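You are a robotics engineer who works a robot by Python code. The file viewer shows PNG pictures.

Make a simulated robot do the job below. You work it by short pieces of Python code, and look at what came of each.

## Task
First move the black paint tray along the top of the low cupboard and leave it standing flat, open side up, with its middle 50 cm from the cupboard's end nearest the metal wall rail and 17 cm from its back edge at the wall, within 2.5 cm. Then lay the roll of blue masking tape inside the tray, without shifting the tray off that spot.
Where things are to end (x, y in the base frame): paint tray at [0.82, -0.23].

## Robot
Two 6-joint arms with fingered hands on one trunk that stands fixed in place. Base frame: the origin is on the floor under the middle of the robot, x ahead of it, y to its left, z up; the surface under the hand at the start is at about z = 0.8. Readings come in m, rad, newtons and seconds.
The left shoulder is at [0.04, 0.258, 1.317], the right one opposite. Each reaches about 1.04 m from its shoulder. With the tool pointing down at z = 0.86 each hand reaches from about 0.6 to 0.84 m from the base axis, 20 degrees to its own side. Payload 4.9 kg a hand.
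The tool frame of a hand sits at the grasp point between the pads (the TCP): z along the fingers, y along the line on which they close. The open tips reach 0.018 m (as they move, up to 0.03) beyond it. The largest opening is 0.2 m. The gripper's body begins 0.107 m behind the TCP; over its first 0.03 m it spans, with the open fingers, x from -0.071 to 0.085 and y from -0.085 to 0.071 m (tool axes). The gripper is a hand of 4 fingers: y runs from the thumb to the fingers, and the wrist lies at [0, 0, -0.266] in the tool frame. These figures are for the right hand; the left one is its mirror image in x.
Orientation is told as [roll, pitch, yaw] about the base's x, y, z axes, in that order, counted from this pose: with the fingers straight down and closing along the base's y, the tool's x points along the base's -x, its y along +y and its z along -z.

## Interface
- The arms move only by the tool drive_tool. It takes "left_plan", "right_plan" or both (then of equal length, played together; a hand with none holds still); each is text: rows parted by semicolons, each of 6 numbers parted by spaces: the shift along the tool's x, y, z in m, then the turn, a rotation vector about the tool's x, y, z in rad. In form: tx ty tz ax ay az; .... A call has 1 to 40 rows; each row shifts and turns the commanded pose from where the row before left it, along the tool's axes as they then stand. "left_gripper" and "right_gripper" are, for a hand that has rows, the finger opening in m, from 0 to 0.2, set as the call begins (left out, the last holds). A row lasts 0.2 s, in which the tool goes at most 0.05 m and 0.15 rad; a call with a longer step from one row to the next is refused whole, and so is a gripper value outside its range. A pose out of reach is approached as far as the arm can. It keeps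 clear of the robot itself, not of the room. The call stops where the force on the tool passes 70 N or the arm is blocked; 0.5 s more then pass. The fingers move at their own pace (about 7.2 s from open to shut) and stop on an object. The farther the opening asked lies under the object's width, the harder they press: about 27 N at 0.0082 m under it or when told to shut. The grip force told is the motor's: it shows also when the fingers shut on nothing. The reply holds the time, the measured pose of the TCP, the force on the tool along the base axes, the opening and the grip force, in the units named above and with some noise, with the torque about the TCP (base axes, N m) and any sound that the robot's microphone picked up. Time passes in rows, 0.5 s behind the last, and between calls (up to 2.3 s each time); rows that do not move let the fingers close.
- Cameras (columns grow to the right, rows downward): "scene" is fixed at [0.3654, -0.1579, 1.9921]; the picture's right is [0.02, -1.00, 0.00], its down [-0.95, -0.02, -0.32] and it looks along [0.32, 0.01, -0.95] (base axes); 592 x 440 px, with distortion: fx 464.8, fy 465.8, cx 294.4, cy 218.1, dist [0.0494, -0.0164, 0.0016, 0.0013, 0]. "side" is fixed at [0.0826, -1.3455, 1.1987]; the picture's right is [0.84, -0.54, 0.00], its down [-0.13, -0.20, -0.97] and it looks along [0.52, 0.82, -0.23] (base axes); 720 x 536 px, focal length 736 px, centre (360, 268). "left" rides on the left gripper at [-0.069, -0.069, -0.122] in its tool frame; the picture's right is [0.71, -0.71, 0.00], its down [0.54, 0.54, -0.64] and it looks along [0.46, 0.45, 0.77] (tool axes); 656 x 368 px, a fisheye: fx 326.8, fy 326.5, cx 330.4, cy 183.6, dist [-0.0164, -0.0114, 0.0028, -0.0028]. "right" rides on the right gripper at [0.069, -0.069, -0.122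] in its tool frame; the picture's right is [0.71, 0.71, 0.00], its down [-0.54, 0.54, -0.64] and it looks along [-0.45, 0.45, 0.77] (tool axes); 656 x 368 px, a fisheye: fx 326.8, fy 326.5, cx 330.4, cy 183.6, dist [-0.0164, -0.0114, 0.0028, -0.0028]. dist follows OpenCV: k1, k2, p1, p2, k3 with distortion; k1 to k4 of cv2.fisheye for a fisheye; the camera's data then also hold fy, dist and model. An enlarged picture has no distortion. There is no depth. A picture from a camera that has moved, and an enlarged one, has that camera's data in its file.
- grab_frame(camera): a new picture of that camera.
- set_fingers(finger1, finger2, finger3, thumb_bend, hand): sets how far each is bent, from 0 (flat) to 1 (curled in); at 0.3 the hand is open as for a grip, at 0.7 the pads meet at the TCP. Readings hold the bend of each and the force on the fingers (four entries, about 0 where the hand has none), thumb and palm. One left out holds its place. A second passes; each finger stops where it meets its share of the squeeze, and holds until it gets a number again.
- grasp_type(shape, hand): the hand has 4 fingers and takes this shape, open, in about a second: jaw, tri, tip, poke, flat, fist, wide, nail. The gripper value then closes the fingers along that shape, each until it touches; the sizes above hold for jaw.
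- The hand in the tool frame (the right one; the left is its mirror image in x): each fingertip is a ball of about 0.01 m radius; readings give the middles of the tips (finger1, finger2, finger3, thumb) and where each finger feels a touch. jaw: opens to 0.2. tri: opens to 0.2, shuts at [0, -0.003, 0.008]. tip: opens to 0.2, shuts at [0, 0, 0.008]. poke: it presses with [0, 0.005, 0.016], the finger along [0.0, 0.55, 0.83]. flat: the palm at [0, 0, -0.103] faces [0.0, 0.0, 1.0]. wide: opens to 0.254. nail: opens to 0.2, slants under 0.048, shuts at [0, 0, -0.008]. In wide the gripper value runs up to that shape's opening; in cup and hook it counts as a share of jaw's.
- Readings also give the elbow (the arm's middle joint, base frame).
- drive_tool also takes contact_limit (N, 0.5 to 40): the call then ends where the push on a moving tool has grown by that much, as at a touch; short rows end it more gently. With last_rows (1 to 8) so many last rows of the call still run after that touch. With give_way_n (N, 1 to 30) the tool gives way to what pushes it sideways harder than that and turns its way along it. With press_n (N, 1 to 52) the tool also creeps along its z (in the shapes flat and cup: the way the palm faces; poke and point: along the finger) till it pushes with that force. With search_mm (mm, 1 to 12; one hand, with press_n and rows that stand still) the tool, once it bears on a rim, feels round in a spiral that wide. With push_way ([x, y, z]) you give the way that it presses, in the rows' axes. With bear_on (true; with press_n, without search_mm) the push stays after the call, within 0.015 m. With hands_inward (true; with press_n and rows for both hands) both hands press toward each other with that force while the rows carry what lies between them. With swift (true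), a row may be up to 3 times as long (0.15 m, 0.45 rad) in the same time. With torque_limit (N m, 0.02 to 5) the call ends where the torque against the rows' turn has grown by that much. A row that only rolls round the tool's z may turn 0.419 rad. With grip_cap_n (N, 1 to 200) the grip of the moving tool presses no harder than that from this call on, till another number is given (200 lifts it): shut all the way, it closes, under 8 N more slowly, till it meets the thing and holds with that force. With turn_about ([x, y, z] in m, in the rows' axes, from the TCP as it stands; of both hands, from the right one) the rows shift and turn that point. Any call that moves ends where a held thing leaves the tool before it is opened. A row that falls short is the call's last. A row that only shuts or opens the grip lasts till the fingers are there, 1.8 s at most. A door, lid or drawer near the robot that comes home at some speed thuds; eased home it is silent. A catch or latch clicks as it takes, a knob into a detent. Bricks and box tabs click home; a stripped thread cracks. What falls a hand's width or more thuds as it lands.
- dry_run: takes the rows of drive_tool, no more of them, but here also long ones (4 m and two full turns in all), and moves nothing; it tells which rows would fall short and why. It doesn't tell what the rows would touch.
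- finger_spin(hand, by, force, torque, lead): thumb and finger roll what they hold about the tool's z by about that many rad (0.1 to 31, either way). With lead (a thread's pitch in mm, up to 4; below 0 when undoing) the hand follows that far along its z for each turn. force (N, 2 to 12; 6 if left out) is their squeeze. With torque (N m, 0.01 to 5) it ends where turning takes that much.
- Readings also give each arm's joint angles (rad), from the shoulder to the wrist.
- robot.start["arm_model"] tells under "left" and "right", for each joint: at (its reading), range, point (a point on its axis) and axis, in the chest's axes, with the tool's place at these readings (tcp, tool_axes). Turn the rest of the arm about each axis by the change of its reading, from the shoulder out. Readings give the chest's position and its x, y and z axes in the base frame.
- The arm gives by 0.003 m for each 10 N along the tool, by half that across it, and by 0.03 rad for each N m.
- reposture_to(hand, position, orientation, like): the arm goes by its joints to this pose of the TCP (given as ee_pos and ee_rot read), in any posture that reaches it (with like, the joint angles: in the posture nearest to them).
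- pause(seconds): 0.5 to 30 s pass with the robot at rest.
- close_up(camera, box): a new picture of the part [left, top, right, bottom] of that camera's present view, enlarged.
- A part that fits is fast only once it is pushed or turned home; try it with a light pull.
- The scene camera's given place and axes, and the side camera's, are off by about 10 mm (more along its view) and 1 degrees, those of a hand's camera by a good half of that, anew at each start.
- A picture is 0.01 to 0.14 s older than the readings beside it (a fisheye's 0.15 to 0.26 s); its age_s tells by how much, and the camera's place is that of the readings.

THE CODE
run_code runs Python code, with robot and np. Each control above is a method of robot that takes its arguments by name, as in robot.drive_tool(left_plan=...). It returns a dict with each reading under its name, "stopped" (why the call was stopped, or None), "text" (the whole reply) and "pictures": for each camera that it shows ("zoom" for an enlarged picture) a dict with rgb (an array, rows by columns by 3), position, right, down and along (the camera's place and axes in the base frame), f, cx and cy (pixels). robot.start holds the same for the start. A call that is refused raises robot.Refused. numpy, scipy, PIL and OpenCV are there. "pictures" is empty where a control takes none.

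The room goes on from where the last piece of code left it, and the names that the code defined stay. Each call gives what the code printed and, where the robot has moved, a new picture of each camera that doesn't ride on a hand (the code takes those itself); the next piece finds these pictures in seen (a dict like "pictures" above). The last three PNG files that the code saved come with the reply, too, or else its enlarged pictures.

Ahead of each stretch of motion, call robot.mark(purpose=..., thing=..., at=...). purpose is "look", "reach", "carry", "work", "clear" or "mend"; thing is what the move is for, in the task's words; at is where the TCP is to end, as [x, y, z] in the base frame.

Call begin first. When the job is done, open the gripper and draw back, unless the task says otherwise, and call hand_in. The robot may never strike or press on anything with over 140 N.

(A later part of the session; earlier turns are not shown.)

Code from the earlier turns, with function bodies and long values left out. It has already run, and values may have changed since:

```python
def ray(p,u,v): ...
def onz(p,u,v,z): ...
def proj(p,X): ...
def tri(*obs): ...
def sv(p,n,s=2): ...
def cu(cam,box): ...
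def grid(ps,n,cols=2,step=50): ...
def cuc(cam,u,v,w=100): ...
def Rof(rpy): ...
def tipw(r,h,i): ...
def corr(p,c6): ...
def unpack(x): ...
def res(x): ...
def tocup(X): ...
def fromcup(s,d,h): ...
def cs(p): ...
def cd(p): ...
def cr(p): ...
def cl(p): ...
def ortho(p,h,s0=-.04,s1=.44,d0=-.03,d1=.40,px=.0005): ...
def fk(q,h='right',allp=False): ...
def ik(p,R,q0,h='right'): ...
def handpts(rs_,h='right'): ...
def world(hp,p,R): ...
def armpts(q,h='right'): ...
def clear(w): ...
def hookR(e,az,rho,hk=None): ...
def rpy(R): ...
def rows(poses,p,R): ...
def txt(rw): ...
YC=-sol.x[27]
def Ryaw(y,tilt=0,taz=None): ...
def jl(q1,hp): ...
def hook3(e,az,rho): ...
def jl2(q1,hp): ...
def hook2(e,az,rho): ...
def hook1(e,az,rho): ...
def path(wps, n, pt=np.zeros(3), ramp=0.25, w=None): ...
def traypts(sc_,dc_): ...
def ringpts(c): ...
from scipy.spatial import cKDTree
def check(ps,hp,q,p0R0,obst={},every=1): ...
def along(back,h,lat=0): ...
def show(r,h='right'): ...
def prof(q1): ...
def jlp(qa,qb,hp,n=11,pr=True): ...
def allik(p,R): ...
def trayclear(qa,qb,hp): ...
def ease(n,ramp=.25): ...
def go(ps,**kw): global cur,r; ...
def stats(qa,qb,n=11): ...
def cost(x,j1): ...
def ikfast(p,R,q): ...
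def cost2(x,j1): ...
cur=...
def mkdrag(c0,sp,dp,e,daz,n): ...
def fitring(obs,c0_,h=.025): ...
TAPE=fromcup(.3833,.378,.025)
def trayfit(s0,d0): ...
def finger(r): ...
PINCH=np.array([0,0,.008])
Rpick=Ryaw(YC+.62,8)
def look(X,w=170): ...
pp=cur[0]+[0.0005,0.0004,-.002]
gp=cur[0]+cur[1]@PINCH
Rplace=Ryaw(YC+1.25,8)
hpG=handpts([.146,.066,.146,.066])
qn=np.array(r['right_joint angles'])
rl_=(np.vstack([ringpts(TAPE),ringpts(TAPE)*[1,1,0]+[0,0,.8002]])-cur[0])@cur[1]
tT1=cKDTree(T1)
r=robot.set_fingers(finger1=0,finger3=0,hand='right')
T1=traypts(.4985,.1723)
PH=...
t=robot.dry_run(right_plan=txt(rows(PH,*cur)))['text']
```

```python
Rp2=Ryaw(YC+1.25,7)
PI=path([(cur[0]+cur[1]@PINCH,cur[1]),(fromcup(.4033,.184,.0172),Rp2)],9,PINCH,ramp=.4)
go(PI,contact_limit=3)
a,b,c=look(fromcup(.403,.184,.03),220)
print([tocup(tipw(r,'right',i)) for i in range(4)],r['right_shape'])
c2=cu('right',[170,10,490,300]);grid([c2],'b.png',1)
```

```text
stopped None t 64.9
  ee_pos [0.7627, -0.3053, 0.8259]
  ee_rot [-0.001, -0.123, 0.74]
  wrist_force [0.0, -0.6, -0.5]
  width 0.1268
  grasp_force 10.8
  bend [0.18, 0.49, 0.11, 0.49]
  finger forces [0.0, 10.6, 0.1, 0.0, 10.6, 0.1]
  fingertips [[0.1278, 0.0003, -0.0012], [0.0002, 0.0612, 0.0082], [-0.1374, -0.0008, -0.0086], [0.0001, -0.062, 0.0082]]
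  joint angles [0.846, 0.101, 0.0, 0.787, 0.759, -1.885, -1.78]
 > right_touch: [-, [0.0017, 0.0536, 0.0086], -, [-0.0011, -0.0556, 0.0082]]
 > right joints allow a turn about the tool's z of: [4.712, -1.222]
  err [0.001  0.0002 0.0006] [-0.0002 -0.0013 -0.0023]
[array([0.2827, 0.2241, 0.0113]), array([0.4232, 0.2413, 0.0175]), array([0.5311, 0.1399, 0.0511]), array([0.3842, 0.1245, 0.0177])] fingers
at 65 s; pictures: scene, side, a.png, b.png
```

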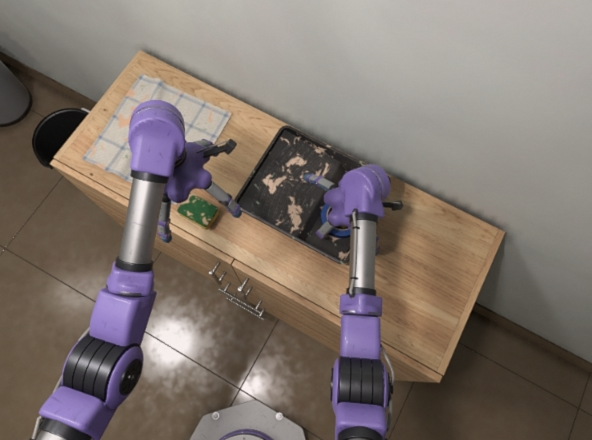

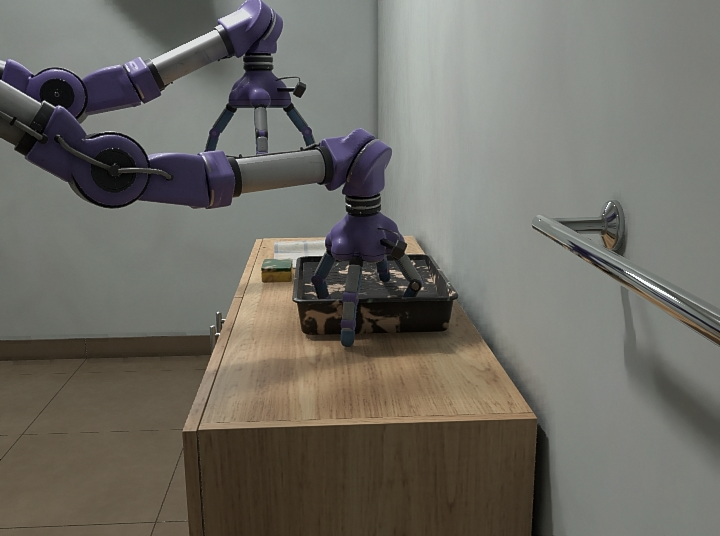

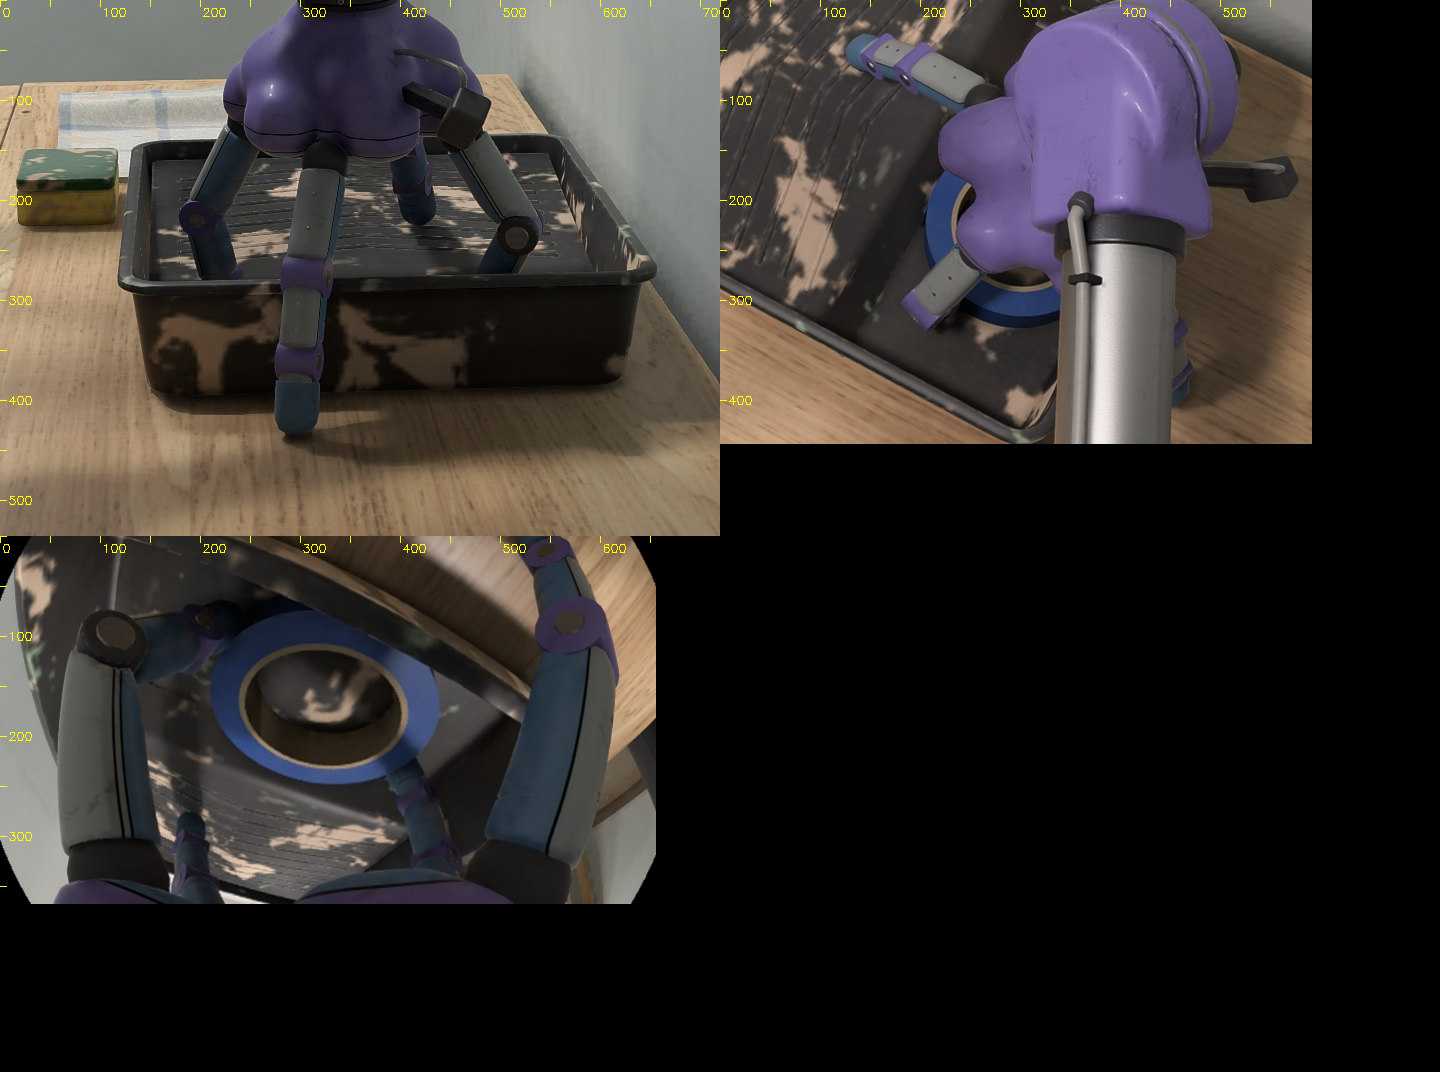

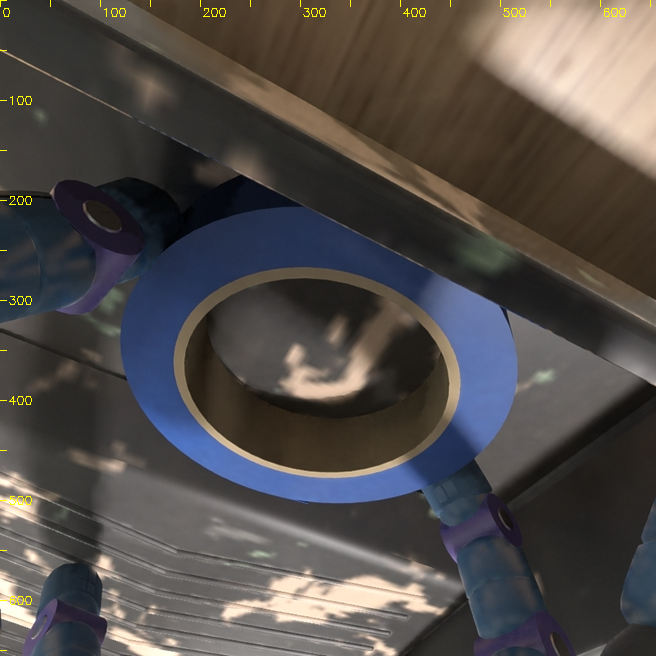

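```python
pend=fromcup(.25,.27,.21)
robot.mark(purpose='clear',thing='roll of blue masking tape',at=[float(x) for x in pend])
r=robot.set_fingers(finger2=.42,thumb_bend=.42,hand='right');show(r)
a,b,c=look(fromcup(.403,.184,.03),220)
print([tocup(tipw(r,'right',i)) for i in range(4)])
PJ=path([cur,(cur[0]+[0,0,.065],Rp2),(fromcup(.385,.2,.135),Ryaw(YC+1.2,9)),(pend,Ryaw(YC+1.0,14))],15,w=[1.6,1.1,1],ramp=.3)
TAPE2=fromcup(.4035,.183,.025)
check(PJ,handpts([.146,.075,.146,.075]),np.array(r['right_joint angles']),cur,{'tray':T1,'ring':ringpts(TAPE2)+[0,0,.004]},1)
print(robot.dry_run(right_plan=txt(rows(PJ,*cur)))['text'])
```

```text
stopped None t 65.9
  ee_pos [0.7627, -0.3052, 0.8263]
  ee_rot [-0.001, -0.123, 0.74]
  wrist_force [-0.2, -0.5, 0.0]
  width 0.147
  grasp_force 0.0
  bend [0.05, 0.43, 0.04, 0.42]
  finger forces [0.1, 0.1, 0.0, 0.1, 0.0, 0.0]
  fingertips [[0.1399, 0.0001, -0.0098], [0.0006, 0.0782, 0.0078], [-0.14, -0.0001, -0.0105], [0.0, -0.0807, 0.0081]]
  joint angles [0.846, 0.101, 0.0, 0.787, 0.761, -1.885, -1.778]
[array([0.2704, 0.2282, 0.0187]), array([0.4283, 0.2576, 0.0183]), array([0.5336, 0.1398, 0.0537]), array([0.3784, 0.1068, 0.0182])]
rows 15 max step 0.029 0.038
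0 [ 0.85  0.1   0.    0.79  0.76 -1.89 -1.77] 0.0 wall,left [0.087, 0.202] low 0.009 {'tray': 0.005, 'ring': 0.007}
1 [ 0.85  0.1   0.    0.81  0.78 -1.92 -1.76] 0.0 wall,left [0.087, 0.202] low 0.016 {'tray': 0.012, 'ring': 0.007}
2 [ 0.85  0.1   0.    0.84  0.8  -1.96 -1.73] 0.0 wall,left [0.087, 0.202] low 0.029 {'tray': 0.025, 'ring': 0.01}
3 [ 0.85  0.11  0.    0.88  0.83 -2.02 -1.7 ] 0.0 wall,left [0.087, 0.198] low 0.046 {'tray': 0.028, 'ring': 0.022}
4 [ 0.86  0.11  0.    0.91  0.87 -2.08 -1.66] 0.0 wall,left [0.087, 0.194] low 0.065 {'tray': 0.035, 'ring': 0.039}
5 [ 0.85  0.11  0.    0.98  0.93 -2.17 -1.59] 0.0 wall,left [0.09, 0.19] low 0.086 {'tray': 0.042, 'ring': 0.059}
6 [ 0.81  0.14  0.    1.11  1.04 -2.28 -1.48] 0.0 wall,left [0.102, 0.184] low 0.109 {'tray': 0.052, 'ring': 0.082}
7 [ 0.77  0.16  0.    1.22  1.14 -2.38 -1.37] 0.0 wall,left [0.113, 0.185] low 0.124 {'tray': 0.065, 'ring': 0.099}
8 [ 0.73  0.2   0.    1.33  1.25 -2.47 -1.25] 0.0 wall,left [0.125, 0.192] low 0.138 {'tray': 0.079, 'ring': 0.117}
9 [ 0.69  0.24  0.    1.43  1.38 -2.56 -1.13] 0.0 wall,left [0.137, 0.204] low 0.15 {'tray': 0.095, 'ring': 0.135}
10 [ 0.64  0.3   0.    1.53  1.52 -2.64 -1.  ] 0.0 wall,left [0.151, 0.221] low 0.161 {'tray': 0.107, 'ring': 0.155}
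11 [ 0.59  0.37  0.    1.62  1.65 -2.69 -0.9 ] 0.0 wall,left [0.164, 0.236] low 0.169 {'tray': 0.117, 'ring': 0.175}
12 [ 0.55  0.45  0.    1.69  1.73 -2.68 -0.83] 0.0 wall,left [0.175, 0.249] low 0.174 {'tray': 0.125, 'ring': 0.192}
13 [ 0.51  0.51  0.    1.73  1.77 -2.66 -0.81] 0.0 wall,left [0.183, 0.259] low 0.176 {'tray': 0.132, 'ring': 0.202}
14 [ 0.5   0.53  0.    1.75  1.79 -2.64 -0.8 ] 0.0 wall,left [0.184, 0.262] low 0.177 {'tray': 0.134, 'ring': 0.206}
every row is in reach
right fingertips at the last pose, as now bent (base frame): [[0.491, -0.462, 0.986], [0.577, -0.327, 1.002], [0.73, -0.334, 1.053], [0.652, -0.466, 1.002]]
at 66 s; pictures: scene, side, a.png
```

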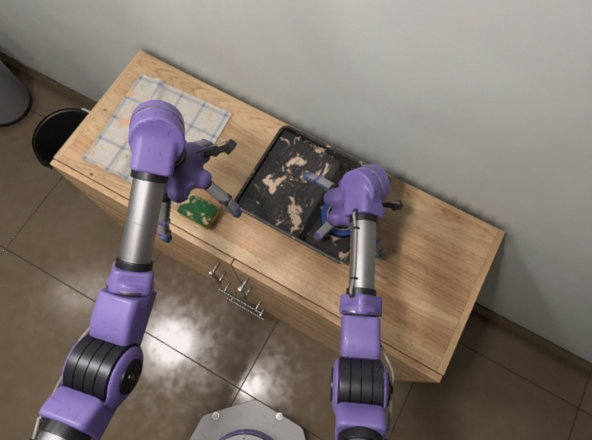

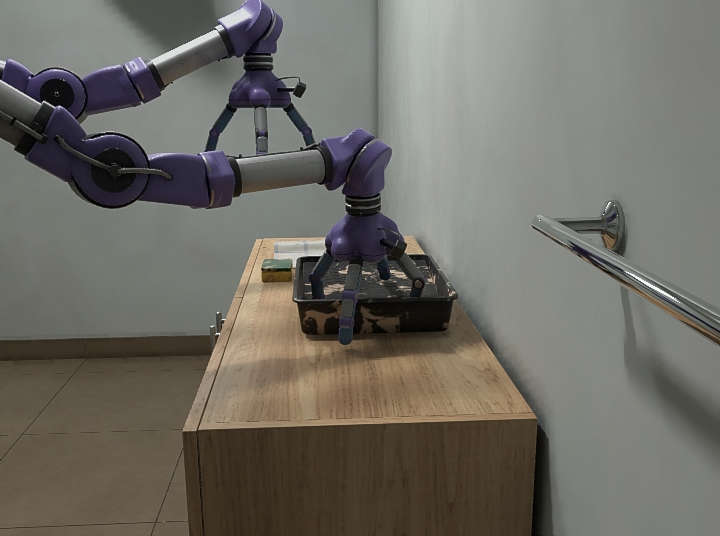

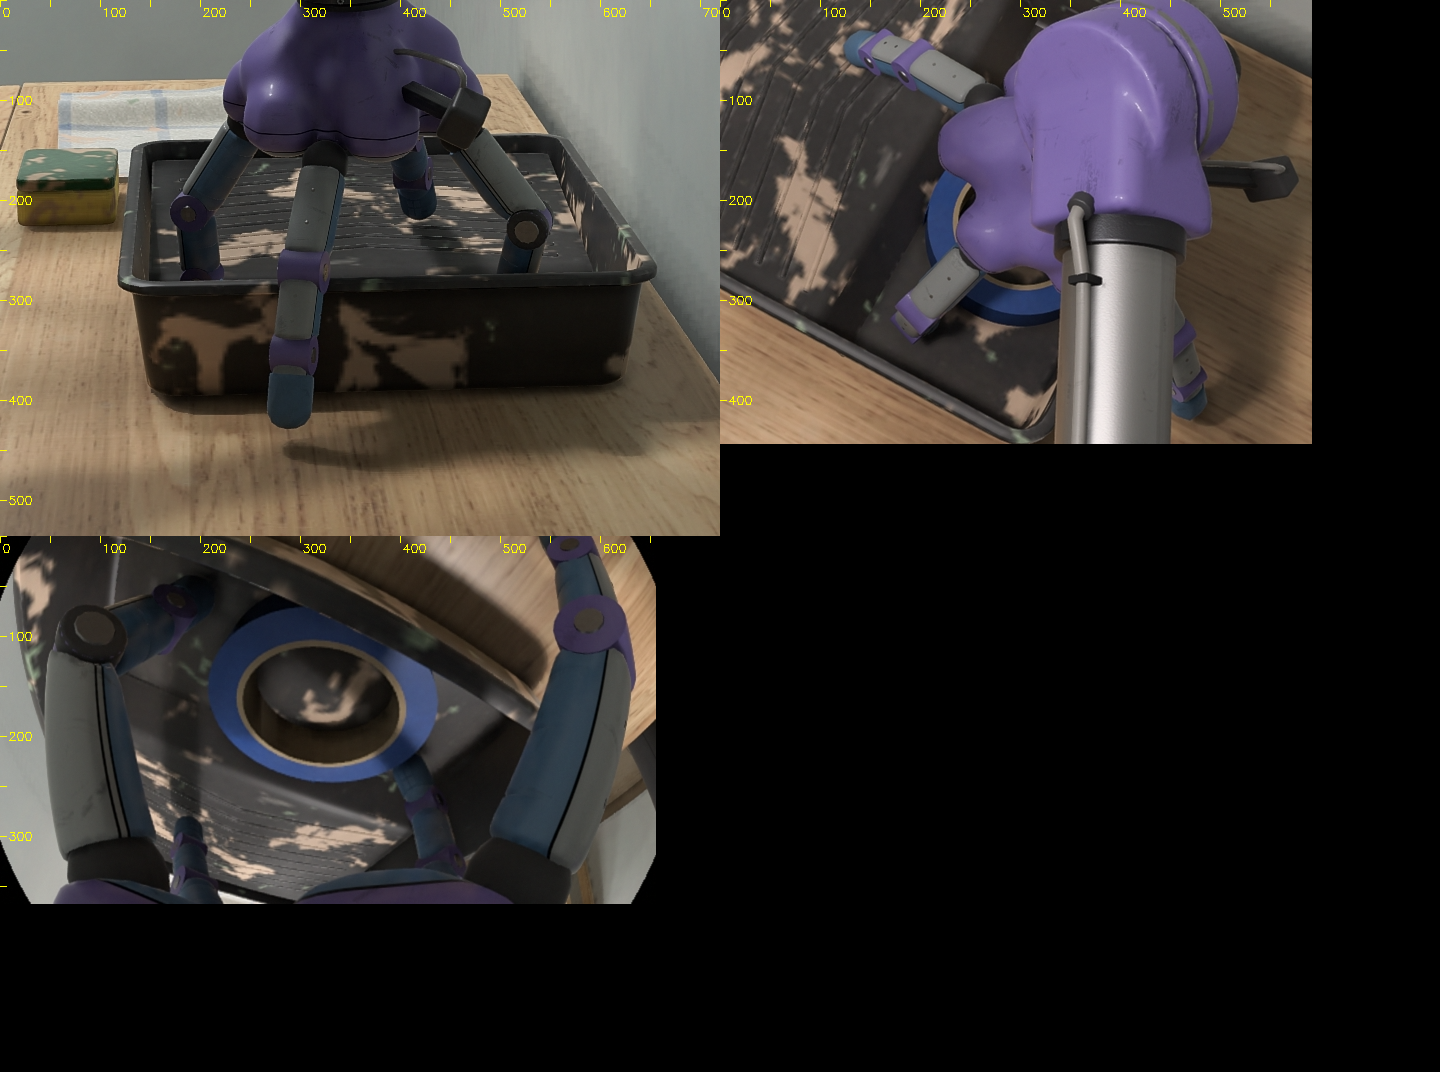

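```python
go(PJ)
b=trayfit(.5,.17)
a,b,c=look(fromcup(.45,.184,.03),260)
```

```text
stopped None t 69.3
  ee_pos [0.6142, -0.3962, 1.0093]
  ee_rot [-0.001, -0.241, 0.492]
  wrist_force [-0.7, 0.3, -0.4]
  width 0.147
  grasp_force 0.1
  bend [0.02, 0.42, 0.04, 0.43]
  finger forces [0.0, 0.1, 0.1, 0.0, 0.1, 0.0]
  fingertips [[0.1399, 0.0001, -0.0098], [0.0002, 0.0799, 0.0079], [-0.14, -0.0001, -0.0105], [0.0, -0.0807, 0.0081]]
  joint angles [0.499, 0.525, 0.0, 1.745, 1.78, -2.641, -0.805]
 > right joints allow a turn about the tool's z of: [3.84, -2.094]
  err [ 0.0015  0.0008 -0.0009] [-0.0024  0.0025 -0.0004]
at 69 s; pictures: scene, side, b.png, a.png
```

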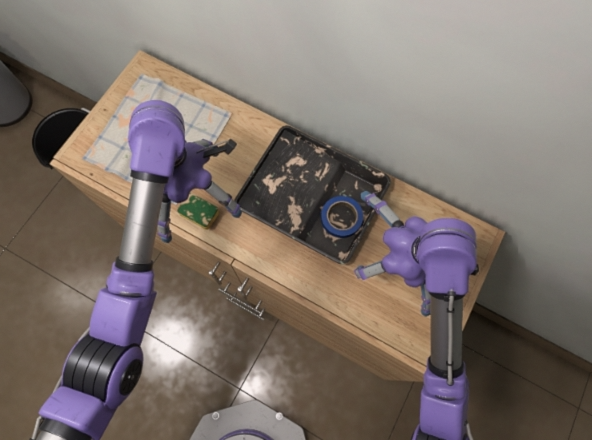

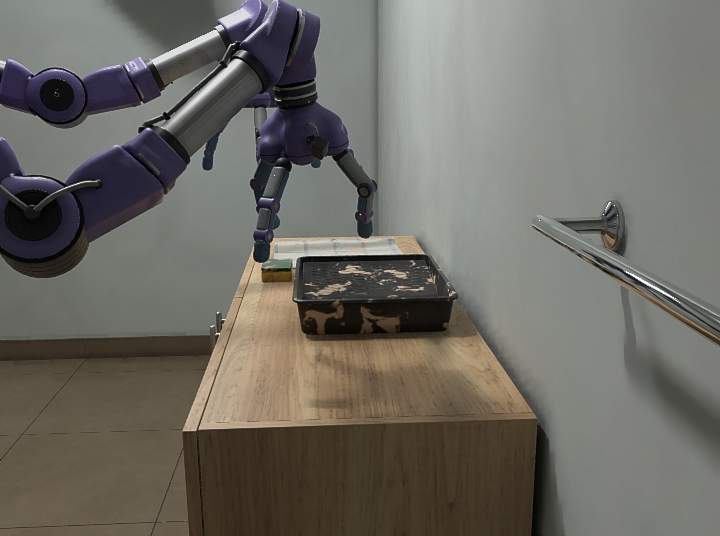

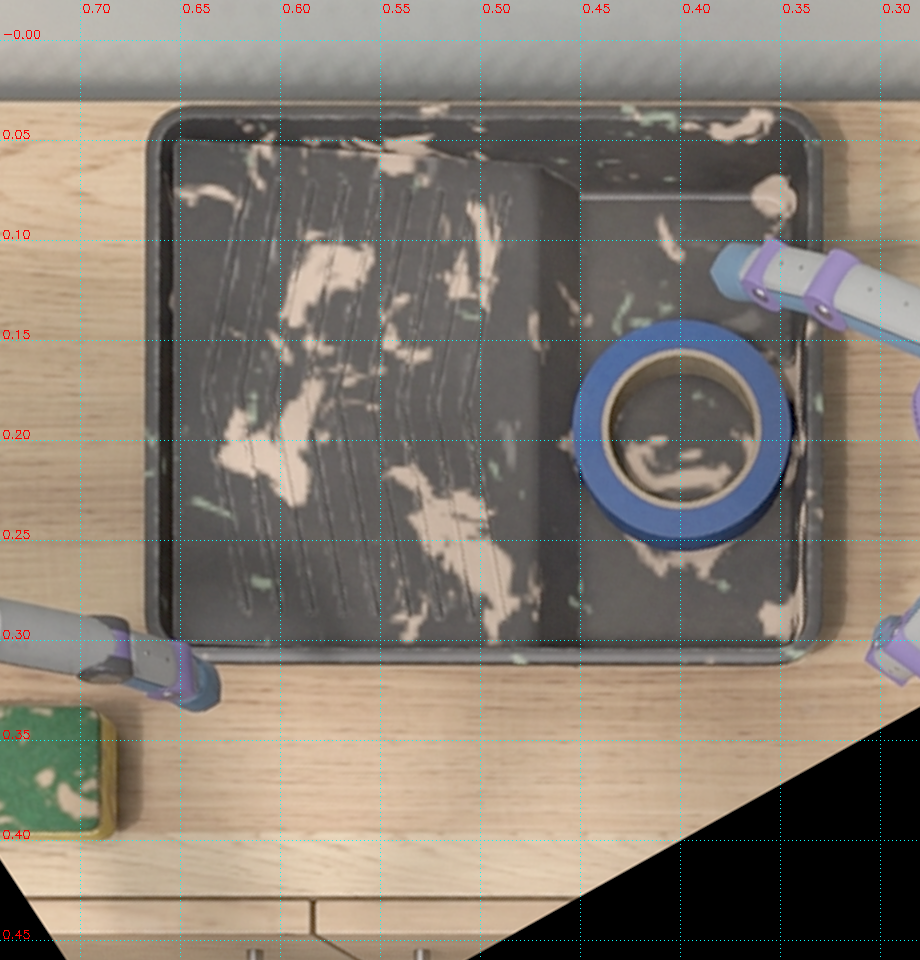

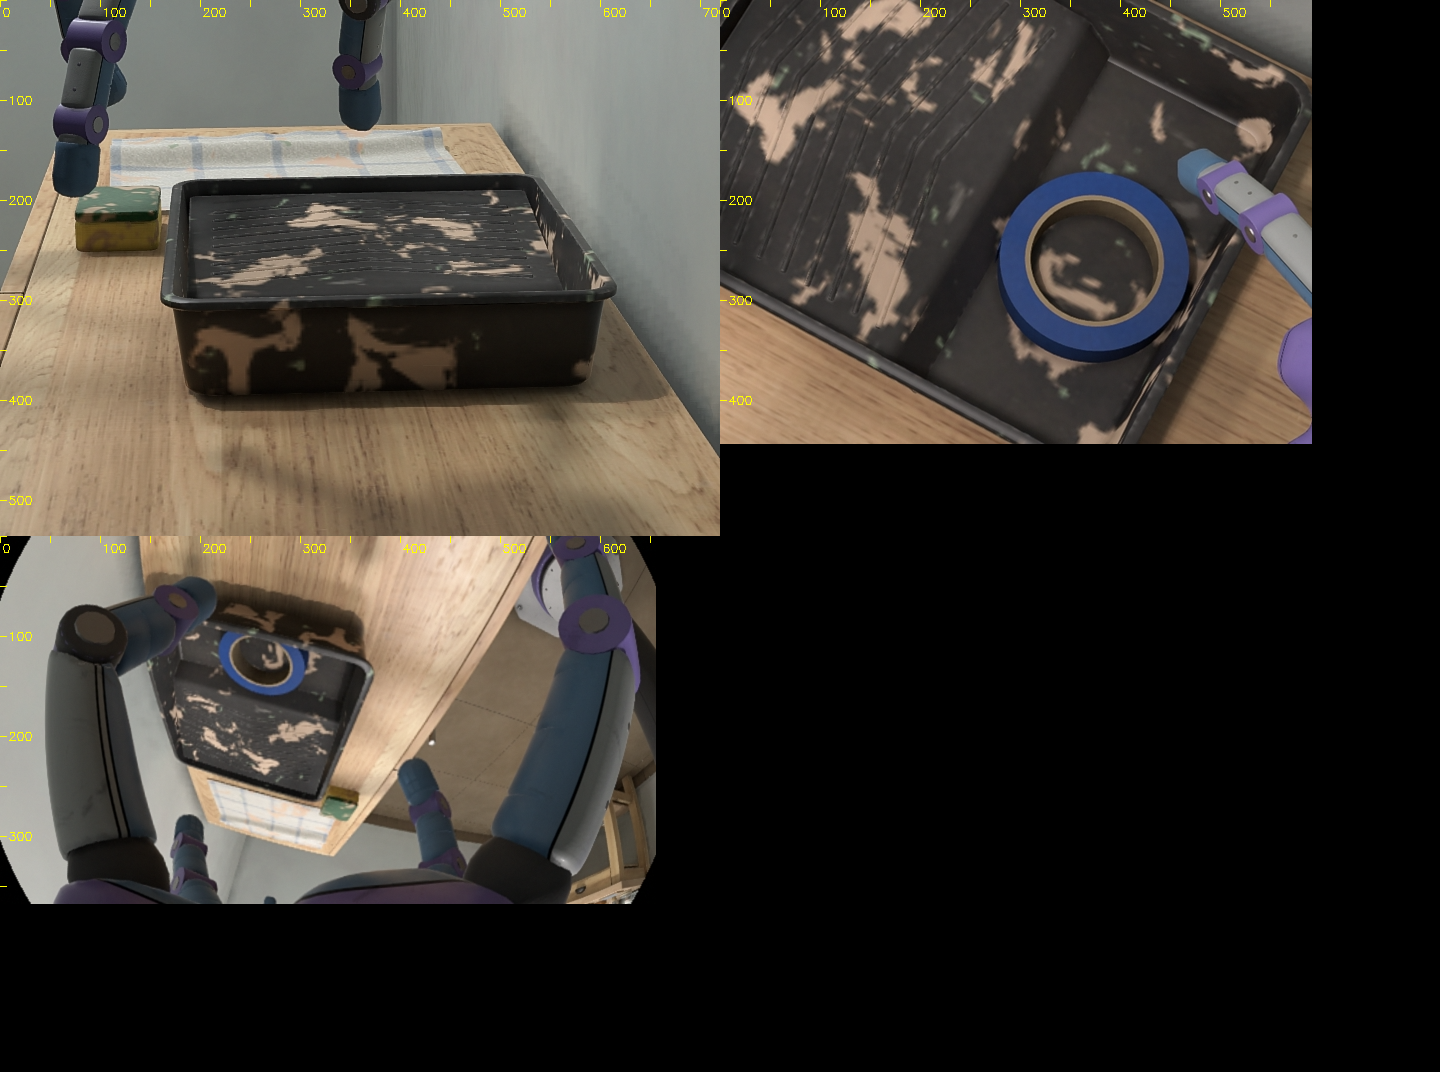

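Request:
hand_in()

```text
Handed in.
```

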